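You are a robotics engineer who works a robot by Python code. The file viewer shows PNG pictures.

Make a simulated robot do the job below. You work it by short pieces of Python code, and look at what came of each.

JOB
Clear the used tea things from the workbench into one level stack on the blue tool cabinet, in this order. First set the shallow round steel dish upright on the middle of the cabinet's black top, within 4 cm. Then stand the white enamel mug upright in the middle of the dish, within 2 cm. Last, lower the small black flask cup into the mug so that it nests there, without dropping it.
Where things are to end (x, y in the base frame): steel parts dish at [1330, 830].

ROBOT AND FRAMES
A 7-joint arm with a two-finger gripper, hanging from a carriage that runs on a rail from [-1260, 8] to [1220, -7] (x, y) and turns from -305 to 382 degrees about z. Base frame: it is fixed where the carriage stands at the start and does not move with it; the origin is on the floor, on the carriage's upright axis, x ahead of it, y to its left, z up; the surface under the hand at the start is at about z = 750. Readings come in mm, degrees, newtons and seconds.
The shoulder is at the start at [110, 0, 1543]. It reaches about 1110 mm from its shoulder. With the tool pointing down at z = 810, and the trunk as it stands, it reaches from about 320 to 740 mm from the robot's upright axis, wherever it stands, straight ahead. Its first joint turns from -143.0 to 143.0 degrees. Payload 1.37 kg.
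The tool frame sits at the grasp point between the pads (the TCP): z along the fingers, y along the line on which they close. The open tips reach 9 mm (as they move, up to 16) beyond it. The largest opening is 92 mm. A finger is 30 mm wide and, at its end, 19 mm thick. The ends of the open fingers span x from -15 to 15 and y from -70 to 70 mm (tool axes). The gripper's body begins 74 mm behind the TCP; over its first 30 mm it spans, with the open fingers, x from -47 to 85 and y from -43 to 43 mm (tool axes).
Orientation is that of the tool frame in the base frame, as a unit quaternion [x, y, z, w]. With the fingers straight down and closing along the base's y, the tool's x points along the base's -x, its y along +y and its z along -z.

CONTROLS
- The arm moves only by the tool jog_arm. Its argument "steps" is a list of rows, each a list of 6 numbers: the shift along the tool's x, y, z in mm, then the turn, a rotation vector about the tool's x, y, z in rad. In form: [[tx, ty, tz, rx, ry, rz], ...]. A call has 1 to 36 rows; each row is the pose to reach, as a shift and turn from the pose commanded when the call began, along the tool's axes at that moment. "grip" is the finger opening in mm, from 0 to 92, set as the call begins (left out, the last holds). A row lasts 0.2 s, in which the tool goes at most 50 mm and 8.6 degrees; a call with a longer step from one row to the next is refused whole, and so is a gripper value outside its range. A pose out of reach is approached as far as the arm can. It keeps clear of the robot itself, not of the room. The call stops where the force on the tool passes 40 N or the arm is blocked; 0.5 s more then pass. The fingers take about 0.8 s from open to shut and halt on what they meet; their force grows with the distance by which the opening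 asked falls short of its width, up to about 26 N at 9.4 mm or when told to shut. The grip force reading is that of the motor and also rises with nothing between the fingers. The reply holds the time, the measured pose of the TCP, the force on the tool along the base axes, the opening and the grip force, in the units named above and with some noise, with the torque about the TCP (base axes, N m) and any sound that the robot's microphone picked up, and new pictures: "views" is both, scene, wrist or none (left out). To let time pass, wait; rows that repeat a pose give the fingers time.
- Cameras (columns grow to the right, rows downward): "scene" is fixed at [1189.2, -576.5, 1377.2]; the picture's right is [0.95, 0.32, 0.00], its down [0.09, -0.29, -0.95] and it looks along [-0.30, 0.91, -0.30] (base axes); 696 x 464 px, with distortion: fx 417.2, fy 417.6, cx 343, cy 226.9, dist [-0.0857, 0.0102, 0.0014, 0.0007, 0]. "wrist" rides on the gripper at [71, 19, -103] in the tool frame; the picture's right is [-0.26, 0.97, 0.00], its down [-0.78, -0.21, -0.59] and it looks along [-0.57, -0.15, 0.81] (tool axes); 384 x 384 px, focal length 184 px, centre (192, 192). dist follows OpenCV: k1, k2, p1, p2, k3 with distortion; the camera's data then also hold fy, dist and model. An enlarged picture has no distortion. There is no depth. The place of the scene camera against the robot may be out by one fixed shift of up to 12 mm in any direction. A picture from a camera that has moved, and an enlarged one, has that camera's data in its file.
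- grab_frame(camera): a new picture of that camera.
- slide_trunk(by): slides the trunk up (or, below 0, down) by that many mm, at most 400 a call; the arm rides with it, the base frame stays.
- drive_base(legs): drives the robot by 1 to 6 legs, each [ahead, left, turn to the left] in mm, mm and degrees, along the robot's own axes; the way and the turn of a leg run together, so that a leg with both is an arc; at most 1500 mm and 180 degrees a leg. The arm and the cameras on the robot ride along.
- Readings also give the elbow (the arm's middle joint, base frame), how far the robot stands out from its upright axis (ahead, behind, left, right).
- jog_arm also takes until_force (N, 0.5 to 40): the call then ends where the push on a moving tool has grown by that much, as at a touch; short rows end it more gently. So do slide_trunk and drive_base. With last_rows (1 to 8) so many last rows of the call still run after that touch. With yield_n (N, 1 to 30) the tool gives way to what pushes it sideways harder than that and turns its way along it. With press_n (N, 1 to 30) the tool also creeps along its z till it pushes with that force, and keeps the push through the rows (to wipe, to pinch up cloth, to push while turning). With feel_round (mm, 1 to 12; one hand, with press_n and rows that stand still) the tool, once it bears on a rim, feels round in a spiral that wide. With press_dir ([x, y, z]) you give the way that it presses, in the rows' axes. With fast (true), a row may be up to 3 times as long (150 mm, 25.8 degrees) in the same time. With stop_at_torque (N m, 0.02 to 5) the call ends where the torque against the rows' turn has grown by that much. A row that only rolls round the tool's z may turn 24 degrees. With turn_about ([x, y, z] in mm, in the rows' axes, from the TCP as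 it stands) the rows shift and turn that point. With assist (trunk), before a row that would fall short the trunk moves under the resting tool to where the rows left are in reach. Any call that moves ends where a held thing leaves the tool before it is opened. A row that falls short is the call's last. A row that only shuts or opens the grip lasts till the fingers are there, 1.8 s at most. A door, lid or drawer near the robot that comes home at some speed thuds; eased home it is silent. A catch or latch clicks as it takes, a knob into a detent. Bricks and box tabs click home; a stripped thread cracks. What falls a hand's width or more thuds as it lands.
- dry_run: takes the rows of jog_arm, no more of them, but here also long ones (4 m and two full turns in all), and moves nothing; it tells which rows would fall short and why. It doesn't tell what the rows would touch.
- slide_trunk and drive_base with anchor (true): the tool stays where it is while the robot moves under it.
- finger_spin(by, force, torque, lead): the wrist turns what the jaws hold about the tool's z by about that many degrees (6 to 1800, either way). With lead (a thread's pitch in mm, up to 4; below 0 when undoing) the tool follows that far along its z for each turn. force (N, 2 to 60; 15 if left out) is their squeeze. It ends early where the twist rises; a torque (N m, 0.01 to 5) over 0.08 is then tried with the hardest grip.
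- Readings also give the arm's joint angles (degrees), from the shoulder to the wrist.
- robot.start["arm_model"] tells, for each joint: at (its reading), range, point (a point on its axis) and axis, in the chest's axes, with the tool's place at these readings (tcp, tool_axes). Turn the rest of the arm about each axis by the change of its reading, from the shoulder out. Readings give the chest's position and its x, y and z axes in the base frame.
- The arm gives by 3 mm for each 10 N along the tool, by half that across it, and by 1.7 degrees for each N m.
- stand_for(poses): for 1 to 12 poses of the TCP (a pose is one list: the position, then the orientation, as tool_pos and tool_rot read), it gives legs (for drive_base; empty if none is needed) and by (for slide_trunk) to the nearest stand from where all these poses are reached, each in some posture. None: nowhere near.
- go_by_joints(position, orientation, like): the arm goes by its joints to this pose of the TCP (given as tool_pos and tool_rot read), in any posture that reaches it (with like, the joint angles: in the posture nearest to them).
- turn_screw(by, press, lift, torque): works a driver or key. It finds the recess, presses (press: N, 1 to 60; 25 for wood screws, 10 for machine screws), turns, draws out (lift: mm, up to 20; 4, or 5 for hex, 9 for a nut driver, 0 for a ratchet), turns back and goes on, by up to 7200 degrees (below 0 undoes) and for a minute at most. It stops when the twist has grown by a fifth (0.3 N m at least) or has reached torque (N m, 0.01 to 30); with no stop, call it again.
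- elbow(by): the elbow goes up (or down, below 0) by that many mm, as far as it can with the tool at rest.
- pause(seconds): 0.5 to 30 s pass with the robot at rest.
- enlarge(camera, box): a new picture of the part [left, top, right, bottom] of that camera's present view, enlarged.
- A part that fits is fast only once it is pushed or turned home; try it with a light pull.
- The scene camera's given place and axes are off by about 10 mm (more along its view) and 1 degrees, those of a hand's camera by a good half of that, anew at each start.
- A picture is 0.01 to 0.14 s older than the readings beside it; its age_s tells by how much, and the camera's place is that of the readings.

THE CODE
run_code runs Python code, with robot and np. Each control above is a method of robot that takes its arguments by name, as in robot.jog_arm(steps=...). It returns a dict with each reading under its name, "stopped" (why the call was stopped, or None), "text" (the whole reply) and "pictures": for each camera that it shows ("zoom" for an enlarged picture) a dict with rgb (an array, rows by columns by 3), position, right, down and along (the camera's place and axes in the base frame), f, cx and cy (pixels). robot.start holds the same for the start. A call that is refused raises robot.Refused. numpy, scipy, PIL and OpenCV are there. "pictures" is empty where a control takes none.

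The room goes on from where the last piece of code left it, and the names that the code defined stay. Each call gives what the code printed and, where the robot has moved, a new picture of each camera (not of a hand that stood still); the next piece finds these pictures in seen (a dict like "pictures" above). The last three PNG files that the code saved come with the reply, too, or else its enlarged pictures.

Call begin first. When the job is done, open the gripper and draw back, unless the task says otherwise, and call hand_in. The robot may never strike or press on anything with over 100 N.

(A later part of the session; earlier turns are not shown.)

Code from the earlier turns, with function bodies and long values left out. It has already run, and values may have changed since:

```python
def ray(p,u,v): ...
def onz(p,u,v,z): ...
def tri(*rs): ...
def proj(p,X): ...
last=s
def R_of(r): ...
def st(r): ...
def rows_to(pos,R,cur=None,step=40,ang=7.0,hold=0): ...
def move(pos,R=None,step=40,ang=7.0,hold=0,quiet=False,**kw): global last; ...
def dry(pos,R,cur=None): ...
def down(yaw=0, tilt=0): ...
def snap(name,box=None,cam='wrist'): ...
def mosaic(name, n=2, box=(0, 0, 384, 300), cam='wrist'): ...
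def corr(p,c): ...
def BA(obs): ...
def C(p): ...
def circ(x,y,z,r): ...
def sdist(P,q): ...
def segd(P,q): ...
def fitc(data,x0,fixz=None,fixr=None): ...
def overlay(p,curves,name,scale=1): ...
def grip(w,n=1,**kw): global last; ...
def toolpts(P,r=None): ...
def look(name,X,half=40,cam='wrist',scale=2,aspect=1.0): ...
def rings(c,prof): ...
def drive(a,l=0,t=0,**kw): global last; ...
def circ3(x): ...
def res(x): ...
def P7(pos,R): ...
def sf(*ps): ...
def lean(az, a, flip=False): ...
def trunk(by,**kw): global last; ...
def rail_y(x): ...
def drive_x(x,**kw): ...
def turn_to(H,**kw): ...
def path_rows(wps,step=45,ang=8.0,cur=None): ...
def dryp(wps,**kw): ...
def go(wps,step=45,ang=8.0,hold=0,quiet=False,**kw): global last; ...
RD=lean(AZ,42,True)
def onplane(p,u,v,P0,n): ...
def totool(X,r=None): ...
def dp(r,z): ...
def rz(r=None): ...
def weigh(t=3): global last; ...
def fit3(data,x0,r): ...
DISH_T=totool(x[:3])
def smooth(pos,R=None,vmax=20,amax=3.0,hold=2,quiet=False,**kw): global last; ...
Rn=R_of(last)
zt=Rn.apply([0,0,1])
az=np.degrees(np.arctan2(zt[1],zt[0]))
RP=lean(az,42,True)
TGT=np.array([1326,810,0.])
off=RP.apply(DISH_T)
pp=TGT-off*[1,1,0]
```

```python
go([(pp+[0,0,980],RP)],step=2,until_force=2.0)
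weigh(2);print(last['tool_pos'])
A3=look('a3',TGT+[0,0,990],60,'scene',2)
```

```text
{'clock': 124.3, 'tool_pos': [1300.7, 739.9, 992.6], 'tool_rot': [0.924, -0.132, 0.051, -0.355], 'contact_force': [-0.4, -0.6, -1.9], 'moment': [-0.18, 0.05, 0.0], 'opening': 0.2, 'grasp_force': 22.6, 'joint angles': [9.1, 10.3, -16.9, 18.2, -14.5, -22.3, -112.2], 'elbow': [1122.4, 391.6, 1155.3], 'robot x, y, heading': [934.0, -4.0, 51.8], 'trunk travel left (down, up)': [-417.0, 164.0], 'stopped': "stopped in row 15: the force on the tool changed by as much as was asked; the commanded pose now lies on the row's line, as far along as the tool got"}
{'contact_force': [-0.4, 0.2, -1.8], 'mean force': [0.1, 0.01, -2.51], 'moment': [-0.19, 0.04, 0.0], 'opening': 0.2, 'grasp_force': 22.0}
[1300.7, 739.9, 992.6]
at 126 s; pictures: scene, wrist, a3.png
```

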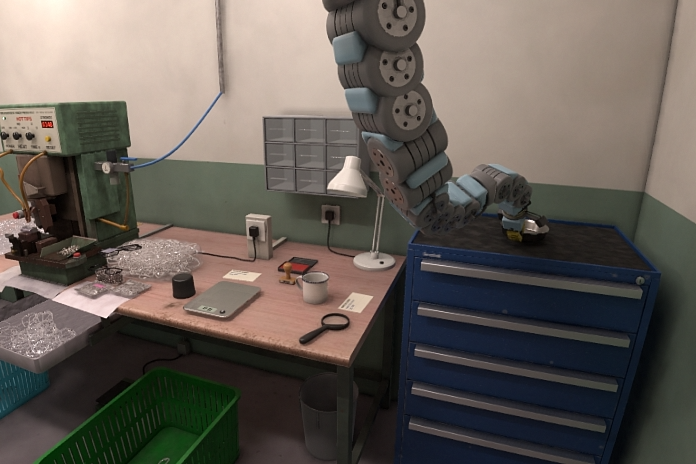

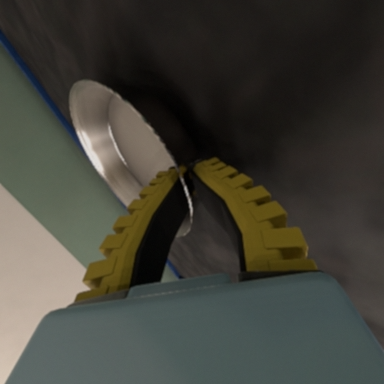

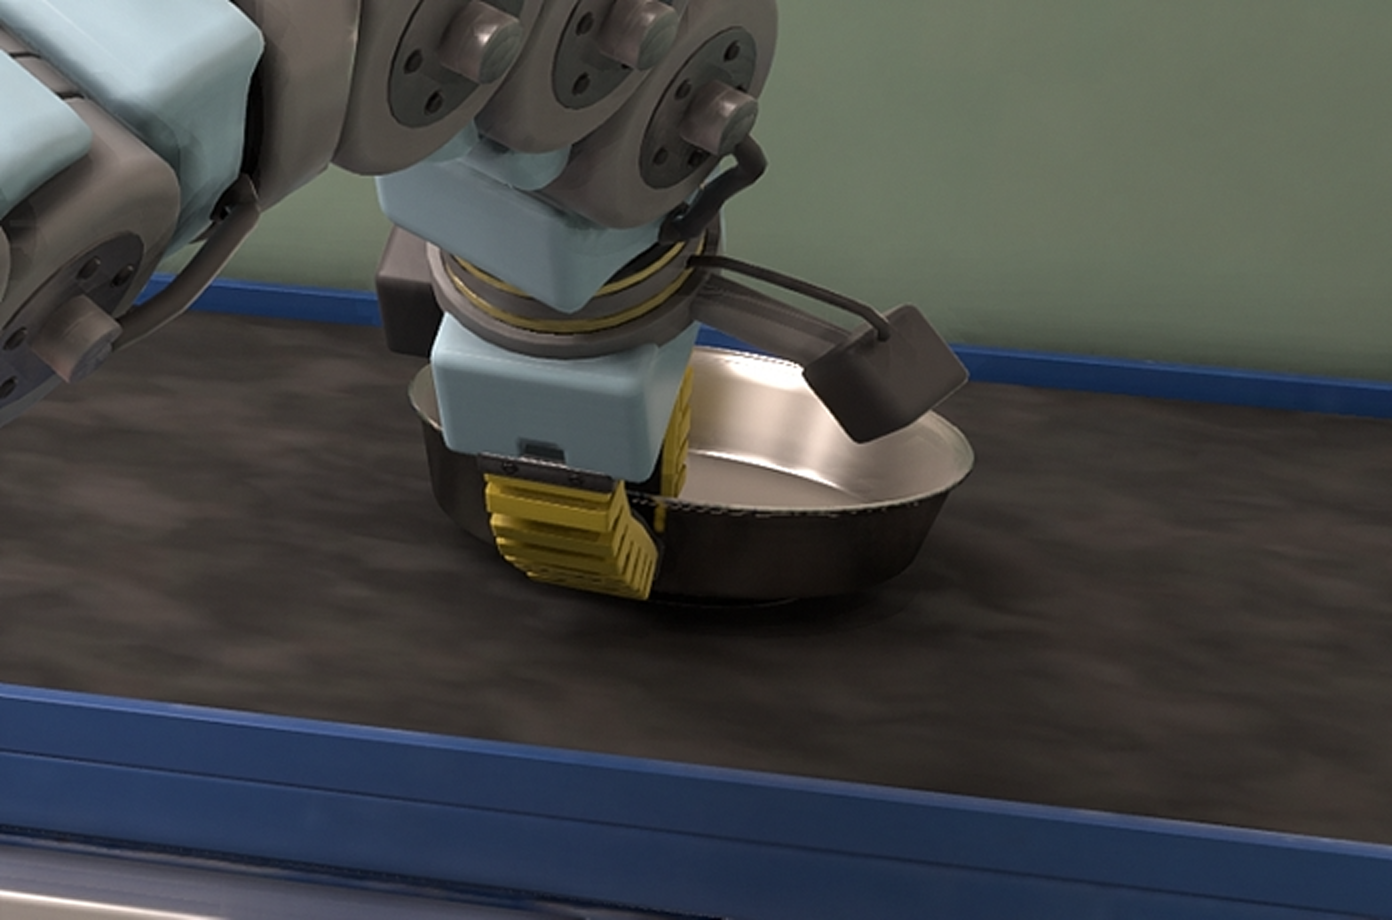

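```python
def nudge(d,hold=2,quiet=False,**kw):
    global last
    v=R_of(last).inv().apply(np.array(d,float));n=max(1,int(np.ceil(np.linalg.norm(v)/kw.pop('step',3))))
    rows=[[float(x) for x in v*(i+1)/n]+[0,0,0] for i in range(n)];rows+=[rows[-1]]*hold
    last=robot.jog_arm(steps=rows,**kw)
    if not quiet or last['stopped']: print(last['tool_pos'],last['contact_force'],last.get('mean force'),last['moment'],last['opening'],last['grasp_force'],last['stopped'])
    return last
nudge([0,0,-0.7],hold=5)
if last['mean force'][2]<-1.5: nudge([0,0,-0.6],hold=5)
grip(8,5);print(last['opening'],last.get('mean force'))
grip(19,5);print(last['opening'],last.get('mean force'))
A3=look('a3',TGT+[0,0,990],60,'scene',2)
A4=look('a4',toolpts(DISH_T)-30*np.array([np.cos(np.radians(az)),np.sin(np.radians(az)),0]),110,'wrist',2)
```

```text
[1300.7, 739.9, 992.6] [0.8, -0.3, -2.1] [-0.06, -0.82, -1.33] [-0.17, 0.02, -0.04] 0.2 22.4 None
9.1 [0.0, 0.05, -0.36]
20.4 [0.03, 0.01, -0.21]
at 130 s; pictures: scene, wrist, a3.png, a4.png
```

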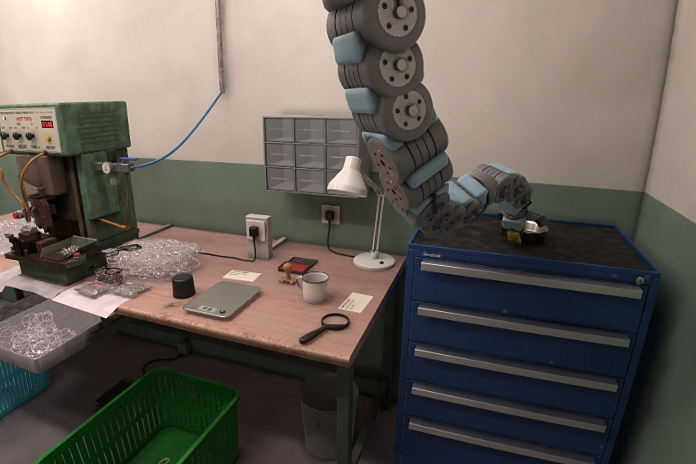

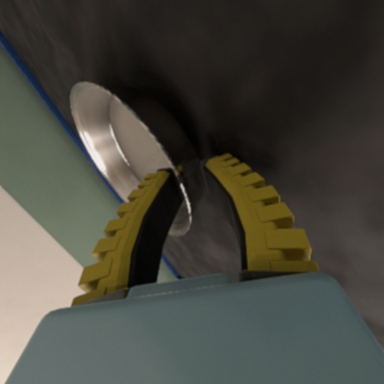

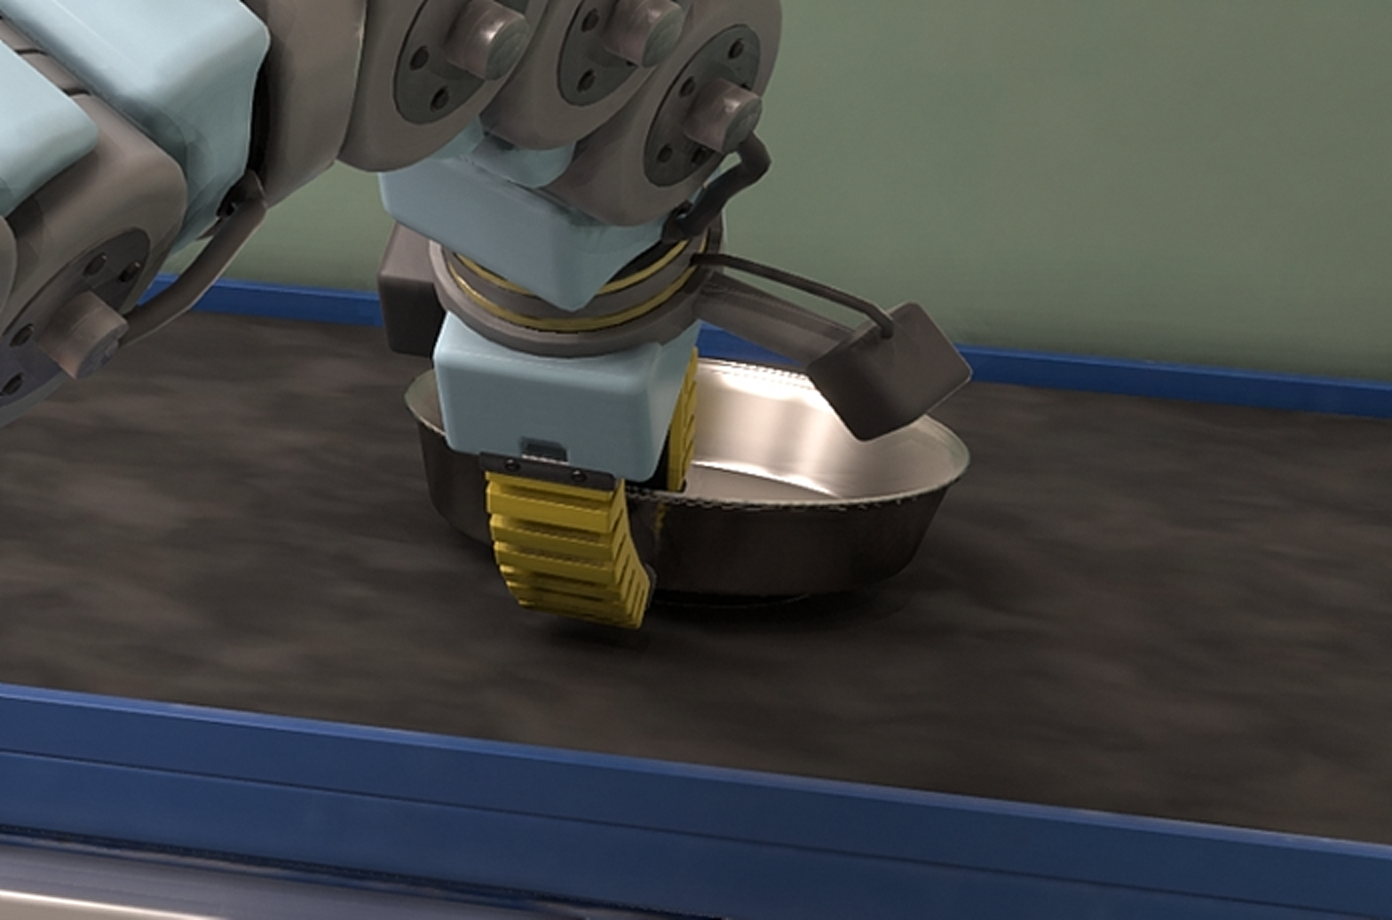

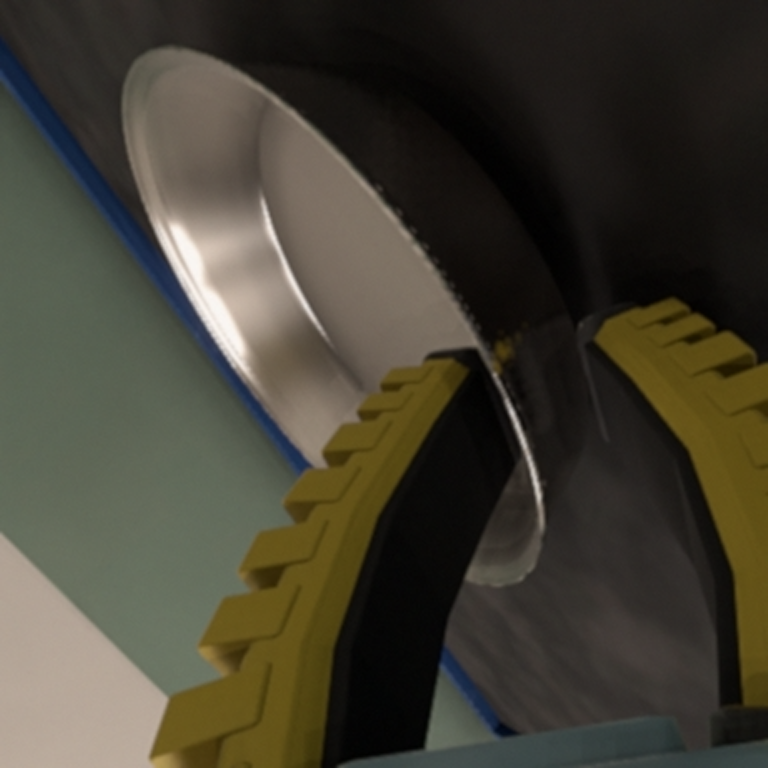

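```python
Up=np.array([np.cos(np.radians(az)),np.sin(np.radians(az)),0])
nudge(-4*Up+[0,0,10],step=3)
grip(34,4)
nudge(-24*Up+[0,0,30],step=5)
nudge([0,0,90],step=20)
A3=look('a3',TGT+[0,0,990],60,'scene',2)
dryp([([1290,730,1150],down(170))])
```

```text
[1299.5, 738.4, 1003.4] [-0.7, -0.7, 0.0] [0.05, -0.2, -0.02] [-0.03, 0.0, -0.01] 20.4 2.7 None
[1295.0, 715.6, 1034.5] [-0.1, 0.4, 0.5] [-0.04, -0.11, 0.28] [0.0, 0.02, 0.03] 34.9 2.6 None
[1294.1, 712.8, 1124.3] [0.0, -0.8, -0.4] [0.11, -0.43, 0.19] [-0.01, -0.03, 0.04] 34.9 2.8 None
6 every row is in reach
at 137 s; pictures: scene, wrist, a3.png
```

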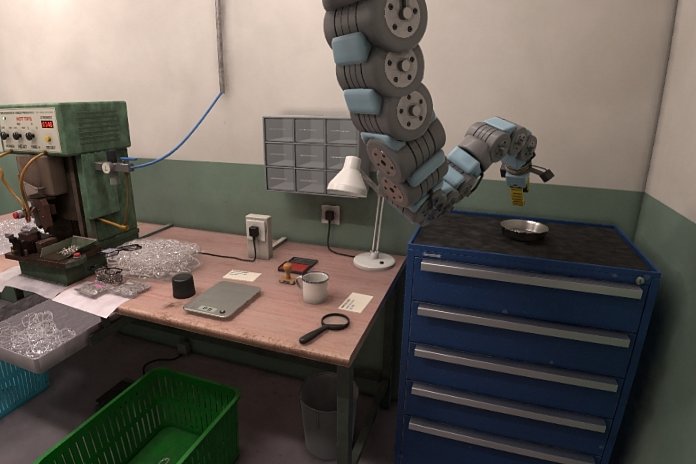

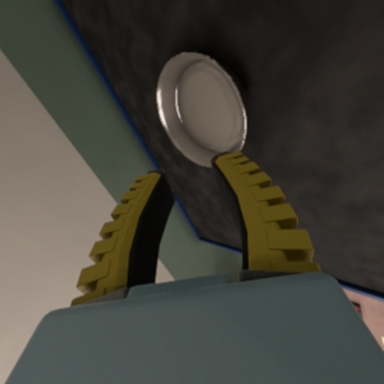

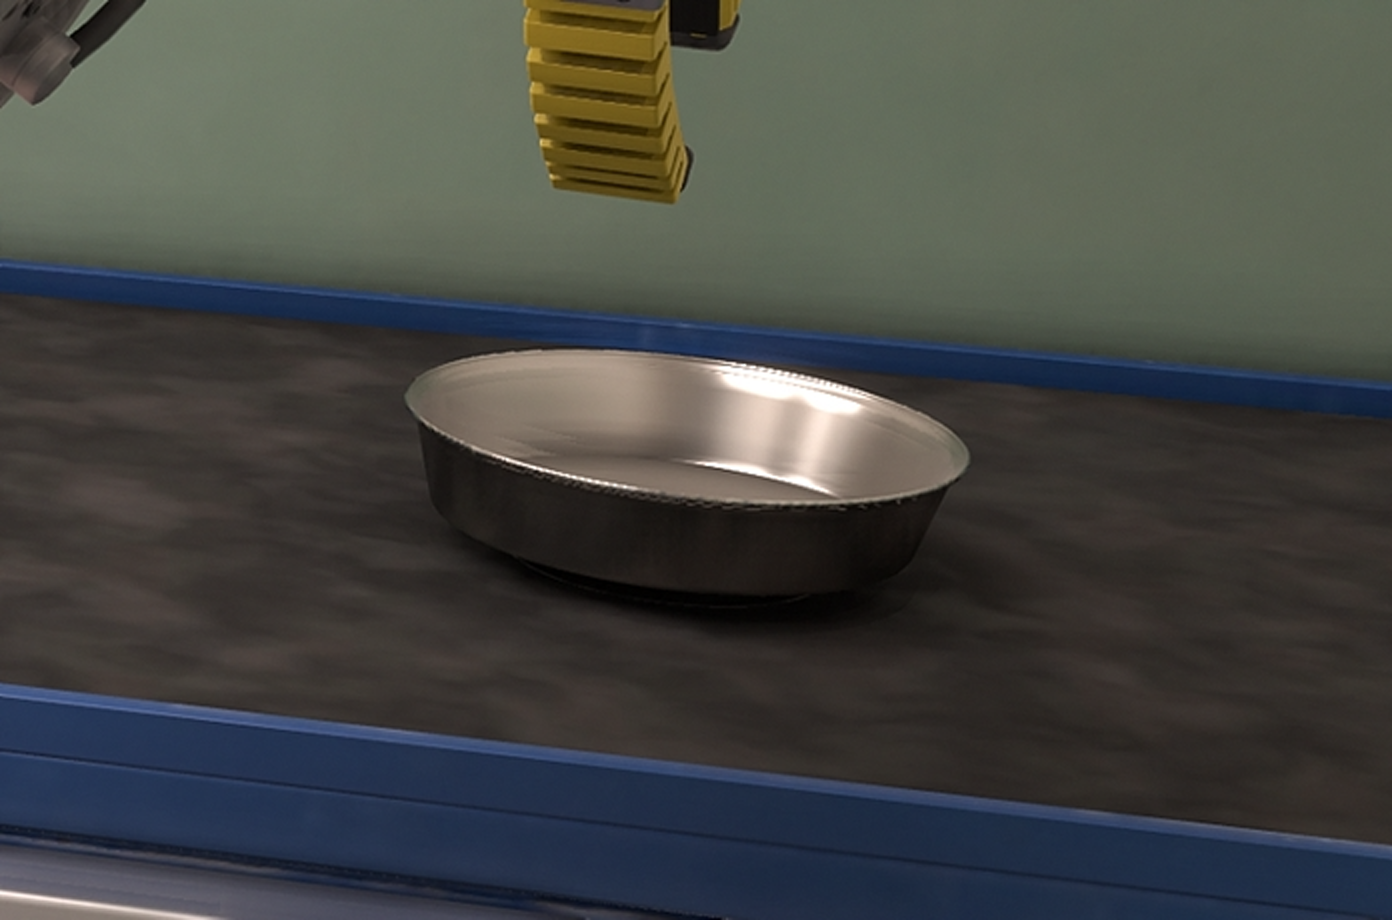

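```python
SD=A3
go([([1290,700,1150],down(150))],step=30,ang=5,grip=92)
drive_x(1100,anchor=True)
turn_to(75,anchor=True)
drive_x(1218,anchor=True)
dryp([([1326,810,1140],down(90))])
```

```text
{'clock': 138.8, 'tool_pos': [1288.8, 700.7, 1149.9], 'tool_rot': [0.966, -0.259, -0.002, 0.001], 'contact_force': [-0.1, 0.0, -0.3], 'moment': [0.01, -0.01, -0.02], 'opening': 91.6, 'grasp_force': 0.1, 'joint angles': [17.8, 26.5, -21.6, 7.2, -7.6, -37.0, -76.0], 'elbow': [1226.9, 481.4, 1389.9], 'robot x, y, heading': [934.1, -4.1, 51.8], 'trunk travel left (down, up)': [-417.0, 164.0], 'stopped': None}
{'clock': 142.5, 'tool_pos': [1287.8, 702.0, 1147.5], 'tool_rot': [0.966, -0.257, -0.002, -0.001], 'contact_force': [-0.6, -0.6, 0.1], 'moment': [0.01, 0.02, -0.01], 'opening': 91.6, 'grasp_force': 0.1, 'joint angles': [20.8, 22.7, -34.4, 9.3, -22.8, -39.0, -62.5], 'elbow': [1278.6, 477.9, 1370.9], 'robot x, y, heading': [1097.3, -5.8, 51.6], 'trunk travel left (down, up)': [-419.0, 162.0], 'stopped': None}
{'clock': 144.8, 'tool_pos': [1287.5, 701.9, 1147.8], 'tool_rot': [0.967, -0.255, -0.002, 0.0], 'contact_force': [-0.2, 0.5, 0.6], 'moment': [-0.01, 0.01, 0.0], 'opening': 91.6, 'grasp_force': 0.1, 'joint angles': [36.8, 21.7, -35.8, 10.0, -27.0, -39.6, -66.4], 'elbow': [1265.5, 482.7, 1365.0], 'robot x, y, heading': [1096.7, -10.1, 64.7], 'trunk travel left (down, up)': [-419.0, 162.0], 'stopped': None}
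{'clock': 146.5, 'tool_pos': [1288.2, 702.1, 1147.8], 'tool_rot': [0.967, -0.255, -0.002, 0.0], 'contact_force': [0.4, -0.9, -0.4], 'moment': [-0.03, -0.04, 0.02], 'opening': 91.6, 'grasp_force': 0.1, 'joint angles': [36.5, 21.6, -36.0, 10.0, -27.1, -39.6, -66.0], 'elbow': [1267.4, 477.9, 1366.1], 'robot x, y, heading': [1101.7, -7.0, 64.7], 'trunk travel left (down, up)': [-419.0, 162.0], 'stopped': None}
8 would fall short: row 8 (row 8: the arm can't take that pose from this posture; short by 10.0 mm and 5.0 degrees; no clear posture reaches the last pose from here; it does with the tool turned by [0.0, -15.0, 0.0] degrees about the base axes; with assist the robot looks for a place from which the rows are in reach)
at 146 s; pictures: scene, wrist
```

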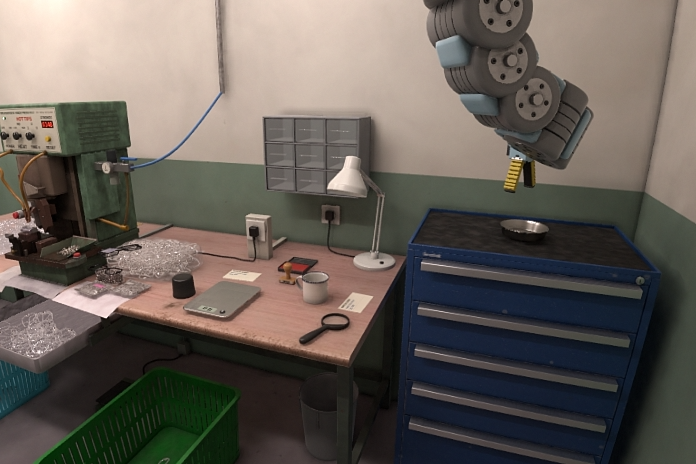

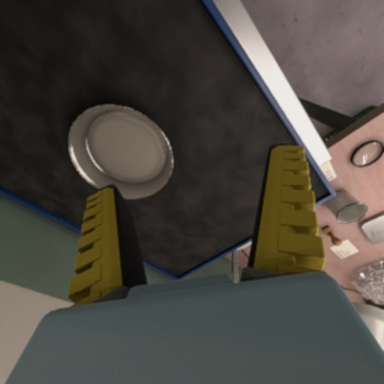

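```python
go([([1300,760,1150],down(80))],step=30,ang=6)
turn_to(80)
drive_x(1218)
dryp([([1326,810,1140],down(90))])
```

```text
{'clock': 149.8, 'tool_pos': [1301.6, 760.3, 1152.4], 'tool_rot': [-0.643, 0.766, 0.001, 0.001], 'contact_force': [0.6, 1.1, -0.1], 'moment': [-0.01, -0.03, 0.0], 'opening': 91.6, 'grasp_force': 0.0, 'joint angles': [23.9, 33.6, -24.7, -0.8, 8.3, -31.3, 10.2], 'elbow': [1301.0, 533.5, 1443.1], 'robot x, y, heading': [1101.7, -7.0, 64.7], 'trunk travel left (down, up)': [-419.0, 162.0], 'stopped': None}
{'clock': 151.2, 'tool_pos': [1093.2, 785.9, 1152.7], 'tool_rot': [0.738, -0.675, -0.001, -0.001], 'contact_force': [-0.2, -0.4, -0.1], 'moment': [-0.01, -0.02, -0.01], 'opening': 91.6, 'grasp_force': 0.1, 'joint angles': [23.9, 33.6, -24.7, -0.8, 8.3, -31.3, 10.2], 'elbow': [1154.9, 570.9, 1443.6], 'robot x, y, heading': [1102.7, -4.8, 79.8], 'trunk travel left (down, up)': [-393.0, 188.0], 'stopped': None}
{'clock': 152.6, 'tool_pos': [1206.2, 783.9, 1151.4], 'tool_rot': [0.739, -0.674, -0.001, 0.001], 'contact_force': [-0.4, -0.7, 0.5], 'moment': [-0.02, -0.02, 0.0], 'opening': 91.6, 'grasp_force': 0.0, 'joint angles': [23.9, 33.6, -24.7, -0.8, 8.3, -31.3, 10.2], 'elbow': [1266.7, 567.7, 1446.7], 'robot x, y, heading': [1216.8, -8.9, 79.6], 'trunk travel left (down, up)': [-393.0, 188.0], 'stopped': None}
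3 every row is in reach
at 153 s; pictures: scene, wrist
```

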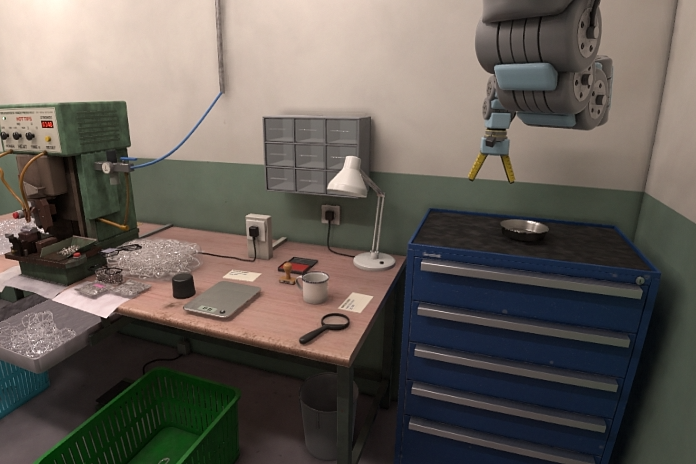

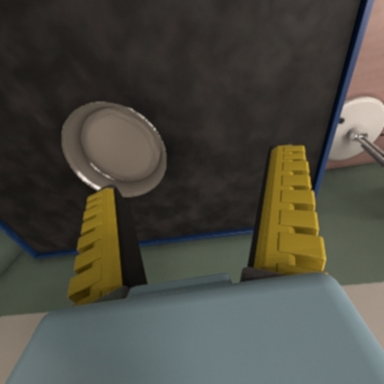

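```python
smooth([1326,806,1150],down(90))
D1=look('d1',TGT+[0,0,1000],70,'wrist',2)
trunk(-80)
D2=look('d2',TGT+[0,0,1000],95,'wrist',2)
dryp([([1326,812,1030],down(90))])
```

```text
{'clock': 155.7, 'tool_pos': [1324.4, 805.6, 1151.6], 'tool_rot': [-0.706, 0.708, 0.0, 0.003], 'contact_force': [-0.8, 0.8, 0.3], 'moment': [0.02, 0.0, 0.03], 'opening': 91.6, 'grasp_force': 0.0, 'joint angles': [21.2, 33.2, -16.5, -0.5, 5.0, -31.9, 2.0], 'elbow': [1331.6, 578.4, 1439.0], 'robot x, y, heading': [1217.3, -8.9, 79.6], 'trunk travel left (down, up)': [-393.0, 188.0], 'stopped': None}
{'clock': 157.5, 'tool_pos': [1324.7, 804.9, 1071.0], 'tool_rot': [-0.706, 0.708, 0.0, 0.002], 'contact_force': [0.3, -0.2, 0.1], 'moment': [0.03, -0.03, -0.01], 'opening': 91.6, 'grasp_force': 0.0, 'joint angles': [21.2, 33.0, -16.5, -0.4, 4.8, -32.0, 2.0], 'elbow': [1331.1, 581.1, 1359.1], 'robot x, y, heading': [1217.3, -8.9, 79.6], 'trunk travel left (down, up)': [-303.0, 278.0], 'stopped': None}
1 every row is in reach
at 158 s; pictures: scene, wrist, d1.png, d2.png
```

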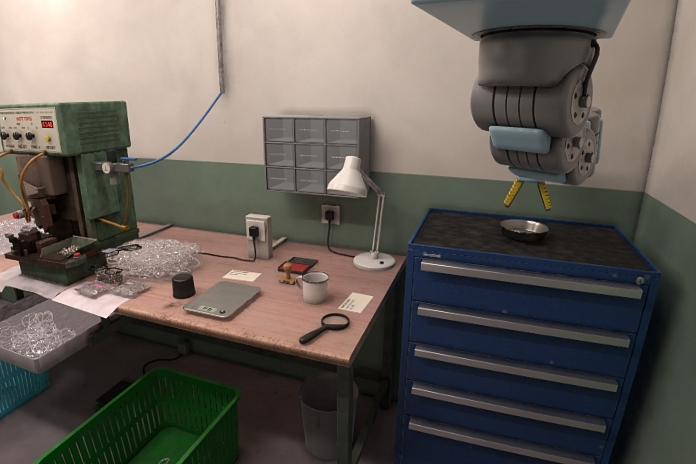

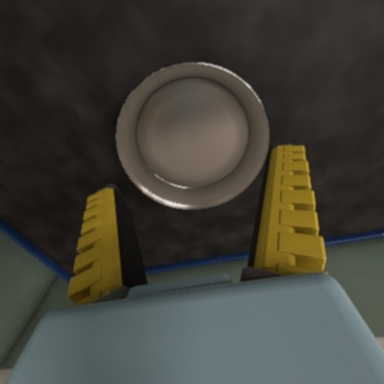

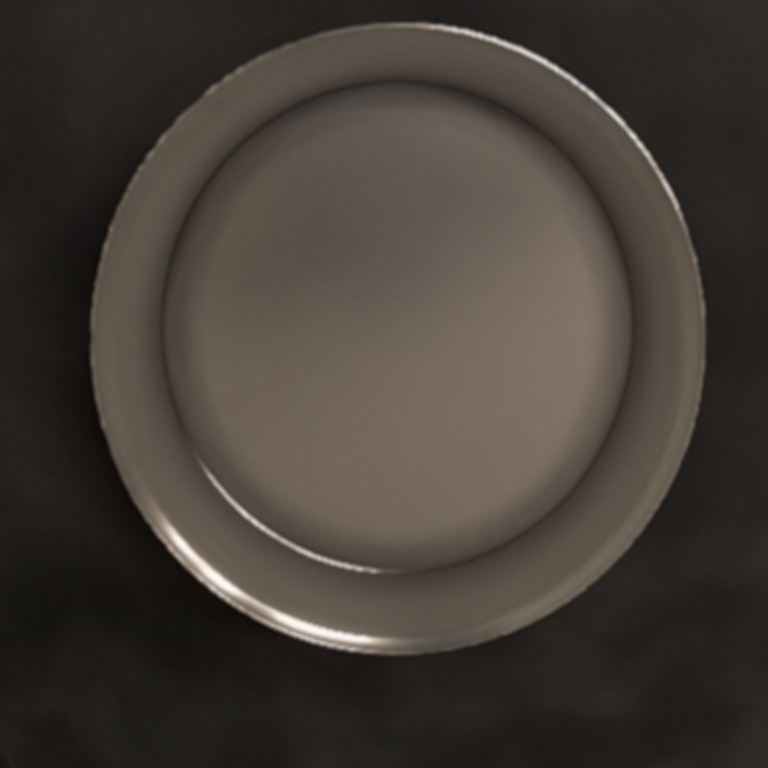

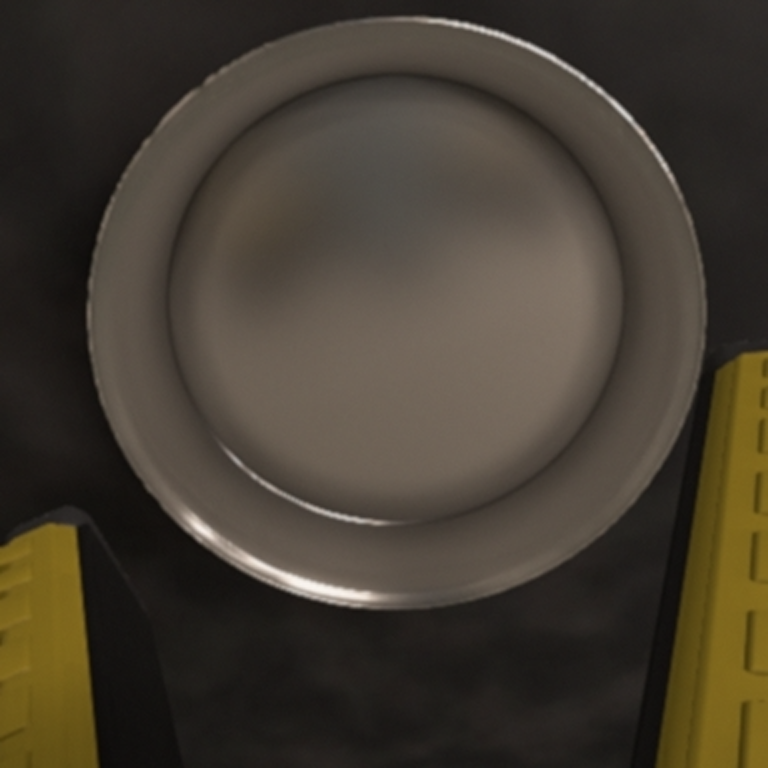

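```python
dd=fitc([(D1,[(90,345),(400,21),(706,335),(398,656)]),(D2,[(87,310),(400,16),(707,315),(395,610)])],[1326,810,1002,74.5])
fitc([(SD,[(405,397),(600,348),(970,462),(790,510),(550,477)])],[1326,810,1002,74.5],fixr=74.5)
print('off nominal',np.hypot(dd[0]-1330,dd[1]-830))
trunk(80)
smooth([1300,770,1150],down(100))
drive_x(1000)
turn_to(55)
drive_x(850)
turn_to(33)
drive_x(100)
```

```text
[1323.6  813.3  996.5   77.1] res [ -4.9 -10.4  -3.3   2.4   1.6   6.9   1.5  -1.5]
[1323.1  800.9 1002.3   74.5] res [-0.2  8.6 -0.3  2.8 -0.1 -0. ]
off nominal 17.92388375376013
{'clock': 159.0, 'tool_pos': [1325.2, 805.3, 1150.8], 'tool_rot': [-0.706, 0.708, 0.0, 0.003], 'contact_force': [0.2, -0.3, -0.4], 'moment': [0.03, -0.01, 0.01], 'opening': 91.6, 'grasp_force': 0.1, 'joint angles': [21.2, 33.1, -16.5, -0.3, 4.9, -32.1, 1.9], 'elbow': [1331.8, 579.8, 1433.6], 'robot x, y, heading': [1217.3, -8.9, 79.6], 'trunk travel left (down, up)': [-383.0, 198.0], 'stopped': None}
{'clock': 160.7, 'tool_pos': [1299.4, 768.9, 1149.8], 'tool_rot': [0.767, -0.642, 0.0, 0.0], 'contact_force': [-0.6, -0.1, -0.6], 'moment': [-0.01, -0.01, 0.05], 'opening': 91.6, 'grasp_force': 0.1, 'joint angles': [36.8, 33.2, -27.8, 1.2, 8.1, -33.4, -0.5], 'elbow': [1336.5, 548.3, 1426.3], 'robot x, y, heading': [1217.3, -8.9, 79.6], 'trunk travel left (down, up)': [-383.0, 198.0], 'stopped': None}
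{'clock': 162.6, 'tool_pos': [1078.8, 771.4, 1150.3], 'tool_rot': [0.766, -0.643, 0.0, 0.001], 'contact_force': [-0.2, 0.7, 0.1], 'moment': [0.0, 0.02, 0.03], 'opening': 91.6, 'grasp_force': 0.2, 'joint angles': [36.8, 33.2, -27.7, 1.2, 8.1, -33.4, -0.5], 'elbow': [1117.2, 547.3, 1423.7], 'robot x, y, heading': [995.4, -6.3, 79.8], 'trunk travel left (down, up)': [-370.0, 211.0], 'stopped': None}
{'clock': 164.3, 'tool_pos': [1393.3, 665.8, 1150.7], 'tool_rot': [-0.612, 0.791, 0.0, -0.001], 'contact_force': [0.1, 0.6, 0.0], 'moment': [-0.03, 0.0, -0.03], 'opening': 91.6, 'grasp_force': 0.0, 'joint angles': [36.8, 33.2, -27.7, 1.2, 8.1, -33.4, -0.5], 'elbow': [1334.0, 445.1, 1421.8], 'robot x, y, heading': [998.0, -6.2, 55.1], 'trunk travel left (down, up)': [-370.0, 211.0], 'stopped': None}
{'clock': 165.9, 'tool_pos': [1248.0, 666.8, 1148.7], 'tool_rot': [-0.611, 0.791, 0.0, -0.001], 'contact_force': [0.4, -0.1, -0.1], 'moment': [-0.01, 0.03, 0.02], 'opening': 91.6, 'grasp_force': 0.1, 'joint angles': [36.8, 33.2, -27.7, 1.2, 8.1, -33.4, -0.5], 'elbow': [1186.1, 449.0, 1425.1], 'robot x, y, heading': [847.8, -7.4, 55.6], 'trunk travel left (down, up)': [-370.0, 211.0], 'stopped': None}
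{'clock': 167.5, 'tool_pos': [1472.5, 465.3, 1150.6], 'tool_rot': [-0.447, 0.894, 0.001, -0.001], 'contact_force': [-0.1, 0.9, -0.1], 'moment': [0.02, 0.0, -0.01], 'opening': 91.6, 'grasp_force': 0.1, 'joint angles': [36.8, 33.2, -27.7, 1.2, 8.1, -33.4, -0.5], 'elbow': [1333.3, 283.4, 1424.3], 'robot x, y, heading': [846.6, -5.2, 32.9], 'trunk travel left (down, up)': [-370.0, 211.0], 'stopped': None}
{'clock': 171.7, 'tool_pos': [719.8, 472.2, 1150.4], 'tool_rot': [-0.449, 0.893, -0.002, -0.001], 'contact_force': [-0.9, -0.4, -0.2], 'moment': [0.0, -0.03, 0.0], 'opening': 91.6, 'grasp_force': 0.0, 'joint angles': [36.8, 33.2, -27.7, 1.2, 8.1, -33.4, -0.5], 'elbow': [583.2, 292.6, 1424.3], 'robot x, y, heading': [95.3, -0.2, 33.1], 'trunk travel left (down, up)': [-370.0, 211.0], 'stopped': None}
at 172 s; pictures: scene, wrist
```

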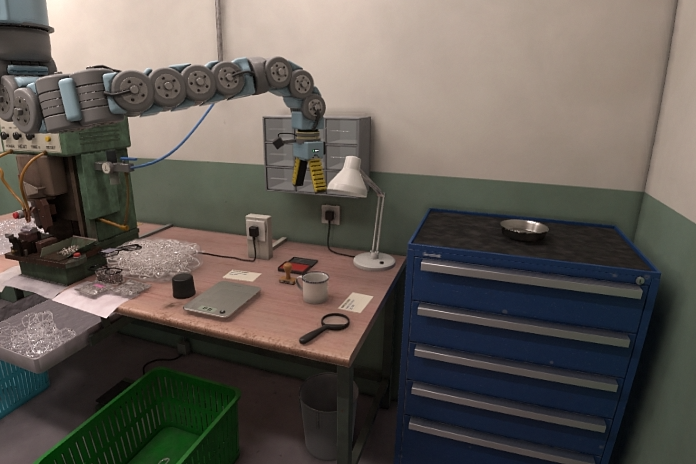

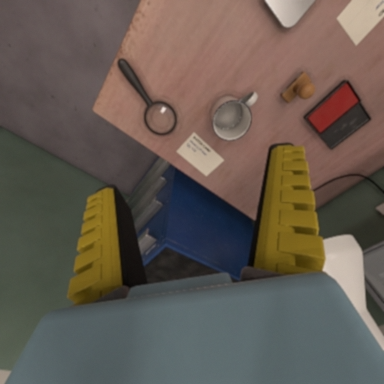

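```python
fitc([(D1,[(90,345),(400,21),(706,335),(398,656)])],[1326,810,1002,74.5],fixr=74.5)
fitc([(D2,[(87,310),(400,16),(707,315),(395,610)])],[1326,810,1002,74.5],fixr=74.5)
AZ=70;U=np.array([np.cos(np.radians(AZ)),np.sin(np.radians(AZ)),0]);RM=lean(AZ,24,True)
DC=np.array([693,572.3,0.])
sf((dp(41.5,820),RM),(dp(60,900),RM),(dp(120,1100),RM))
dryp([(dp(150,1000),RM)])
dryp([(dp(150,1000),RM),(dp(60,880),RM),(dp(41.5,820),RM)])
```

```text
[1323.2  812.5 1003.1   74.5] res [-0.6  0.5 -0.6  0.9  0. ]
[1322.6  809.6 1002.9   74.5] res [-0.2  0.1 -0.2  0.2  0. ]
legs: [[31.6, -20.9, 0.0]] by: -100.0
14 every row is in reach
20 every row is in reach
at 172 s; pictures: scene, wrist
```

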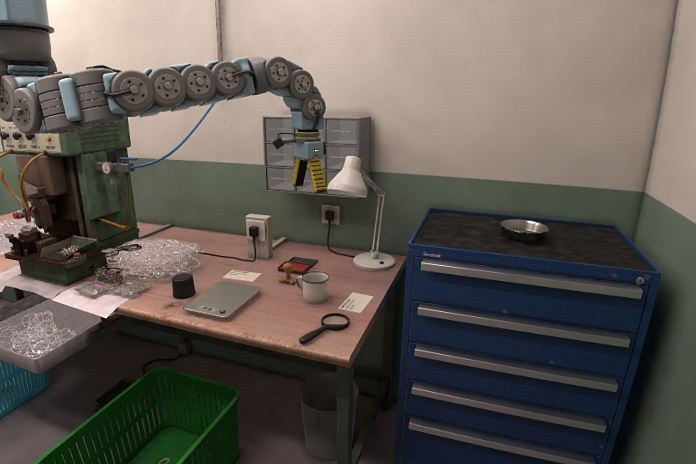

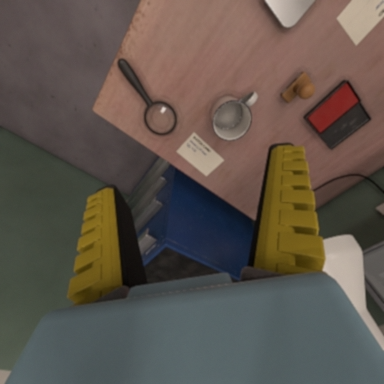

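```python
go([(dp(150,1000),RM)],step=30,ang=7,grip=36)
drive_x(150)
dryp([(dp(66,885),RM),(dp(41.5,820),RM)])
smooth(dp(66,885),RM,hold=3)
print(rz())
A3=look('a3',dp(30,840),35,'scene',2)
A4=look('a4',dp(0,825),70,'wrist',2)
```

```text
{'clock': 176.0, 'tool_pos': [643.0, 432.3, 999.1], 'tool_rot': [0.963, -0.169, 0.033, -0.209], 'contact_force': [-0.2, -0.2, -0.9], 'moment': [0.01, -0.01, -0.02], 'opening': 37.1, 'grasp_force': 1.9, 'joint angles': [18.6, 7.7, -29.0, 26.3, -40.3, -36.8, -149.8], 'elbow': [387.6, 306.4, 1173.1], 'robot x, y, heading': [95.0, -0.2, 33.1], 'trunk travel left (down, up)': [-370.0, 211.0], 'stopped': None}
{'clock': 177.3, 'tool_pos': [697.1, 430.8, 998.5], 'tool_rot': [0.963, -0.171, 0.033, -0.206], 'contact_force': [0.7, -0.4, -0.1], 'moment': [-0.02, 0.01, 0.02], 'opening': 37.1, 'grasp_force': 2.1, 'joint angles': [18.6, 7.8, -29.1, 26.3, -40.4, -36.8, -149.7], 'elbow': [443.8, 302.6, 1172.0], 'robot x, y, heading': [152.2, -0.1, 33.1], 'trunk travel left (down, up)': [-370.0, 211.0], 'stopped': None}
6 every row is in reach
{'clock': 180.3, 'tool_pos': [672.1, 511.3, 885.5], 'tool_rot': [0.963, -0.168, 0.034, -0.207], 'contact_force': [-0.2, 1.2, -0.5], 'moment': [-0.01, 0.02, 0.03], 'opening': 37.1, 'grasp_force': 2.3, 'joint angles': [24.2, 6.8, -27.9, 18.3, -34.4, -28.0, -136.5], 'elbow': [434.5, 313.9, 1120.5], 'robot x, y, heading': [152.5, -0.1, 33.1], 'trunk travel left (down, up)': [-370.0, 211.0], 'stopped': None}
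[ 64.5   1.2 885.5]
at 180 s; pictures: scene, wrist, a3.png, a4.png
```

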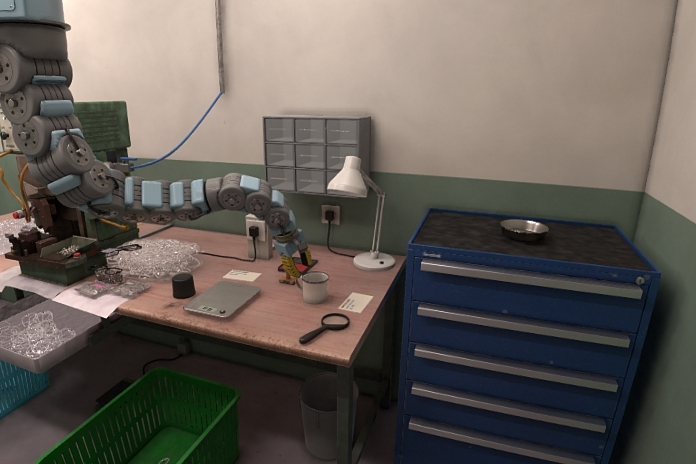

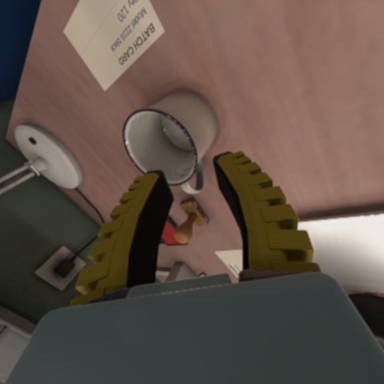

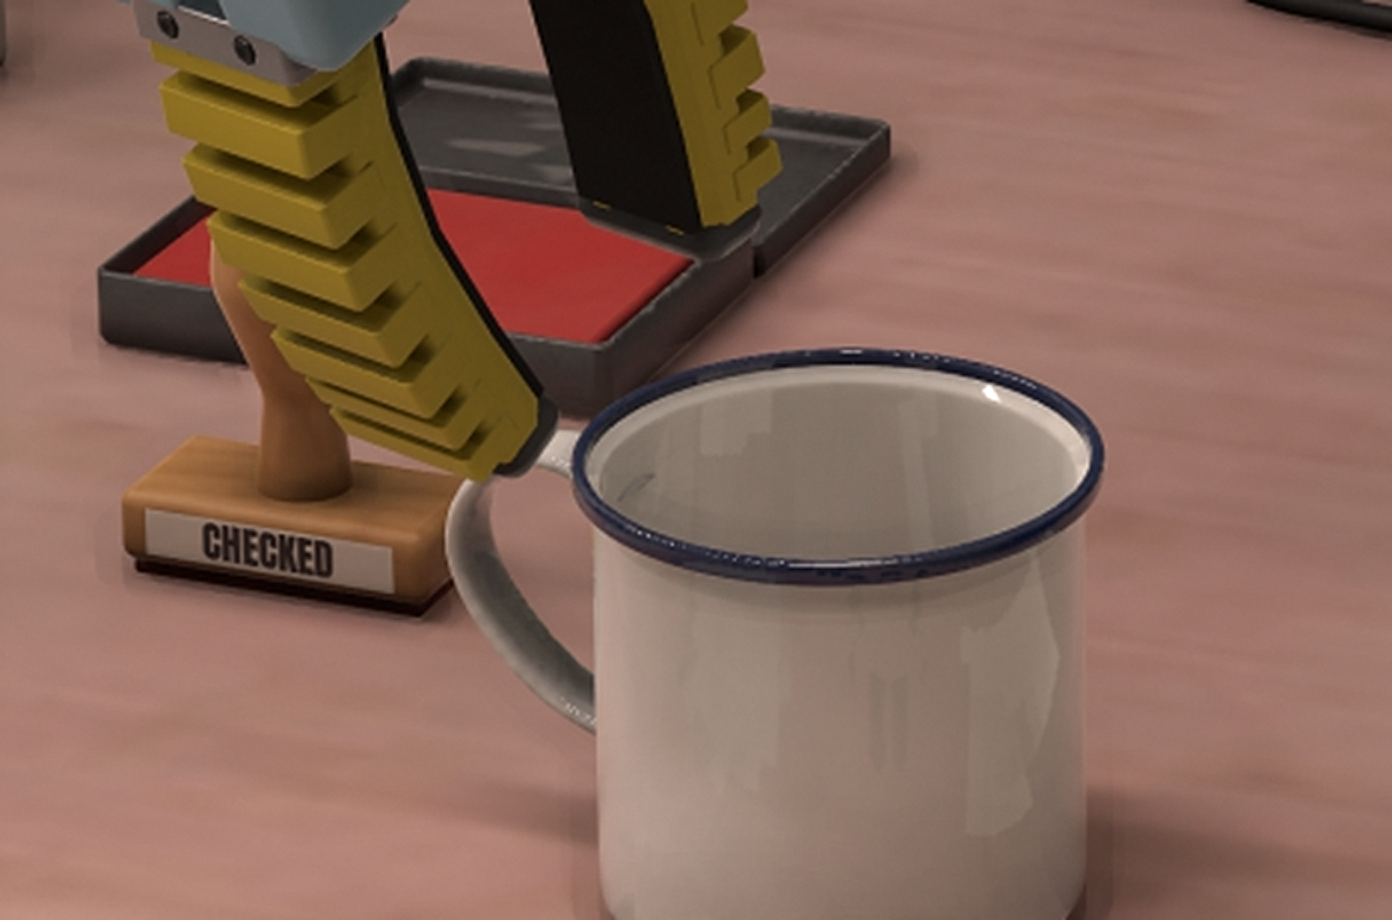

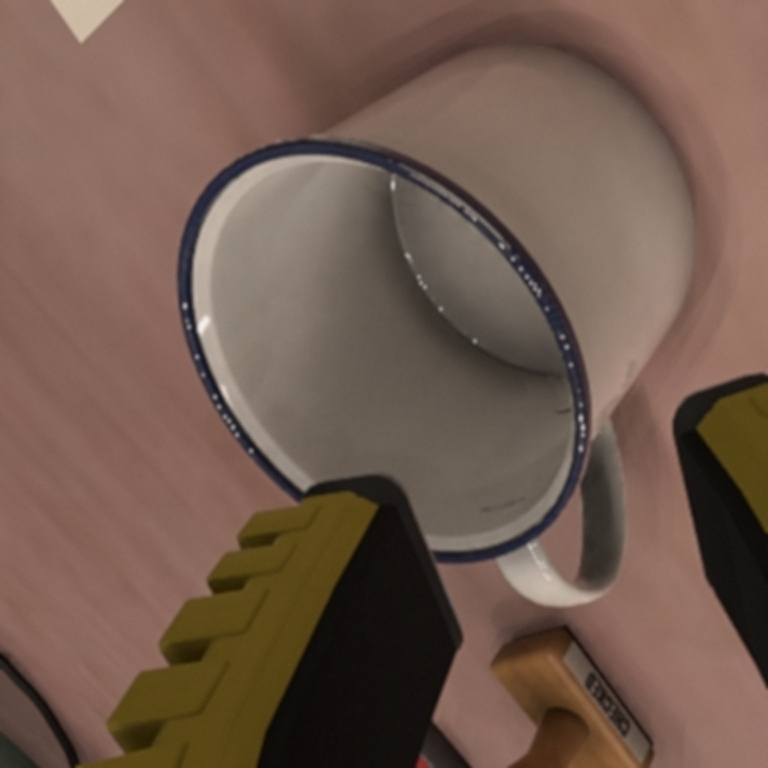

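```python
m2=fitc([(A4,[(178,275),(300,139),(592,415),(465,562),(500,222),(245,455)])],[693,572,829.5,44],fixr=44)
print(onz(C(A4),555,600,815)-DC)
go([(dp(52,853),RM)],step=8,hold=2)
go([(dp(42,830),RM)],step=4,hold=2,until_force=2.5);print(rz())
A3=look('a3',dp(30,825),35,'scene',2)
A4=look('a4',dp(20,820),80,'wrist',2)
```

```text
[695.4 568.  830.5  44. ] res [ 0.3 -2.5  0.1 -2.7  2.6  5.4  0. ]
[-63.4   7.  815. ]
{'clock': 182.0, 'tool_pos': [675.2, 522.3, 853.9], 'tool_rot': [0.963, -0.172, 0.038, -0.202], 'contact_force': [0.4, -0.7, 0.7], 'moment': [0.0, 0.0, 0.01], 'opening': 37.1, 'grasp_force': 2.5, 'joint angles': [26.3, 7.7, -26.5, 15.4, -32.1, -25.5, -131.8], 'elbow': [446.3, 305.7, 1108.2], 'robot x, y, heading': [152.5, -0.1, 33.1], 'trunk travel left (down, up)': [-370.0, 211.0], 'stopped': None}
{'clock': 184.0, 'tool_pos': [678.2, 533.6, 829.3], 'tool_rot': [0.963, -0.168, 0.036, -0.206], 'contact_force': [0.2, 0.4, -0.5], 'moment': [0.03, 0.01, 0.01], 'opening': 37.1, 'grasp_force': 2.1, 'joint angles': [28.4, 8.9, -25.3, 12.6, -28.9, -23.3, -128.5], 'elbow': [465.5, 300.3, 1102.5], 'robot x, y, heading': [152.5, -0.1, 33.1], 'trunk travel left (down, up)': [-370.0, 211.0], 'stopped': None}
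[ 41.4  -0.7 829.3]
at 184 s; pictures: scene, wrist, a3.png, a4.png
```

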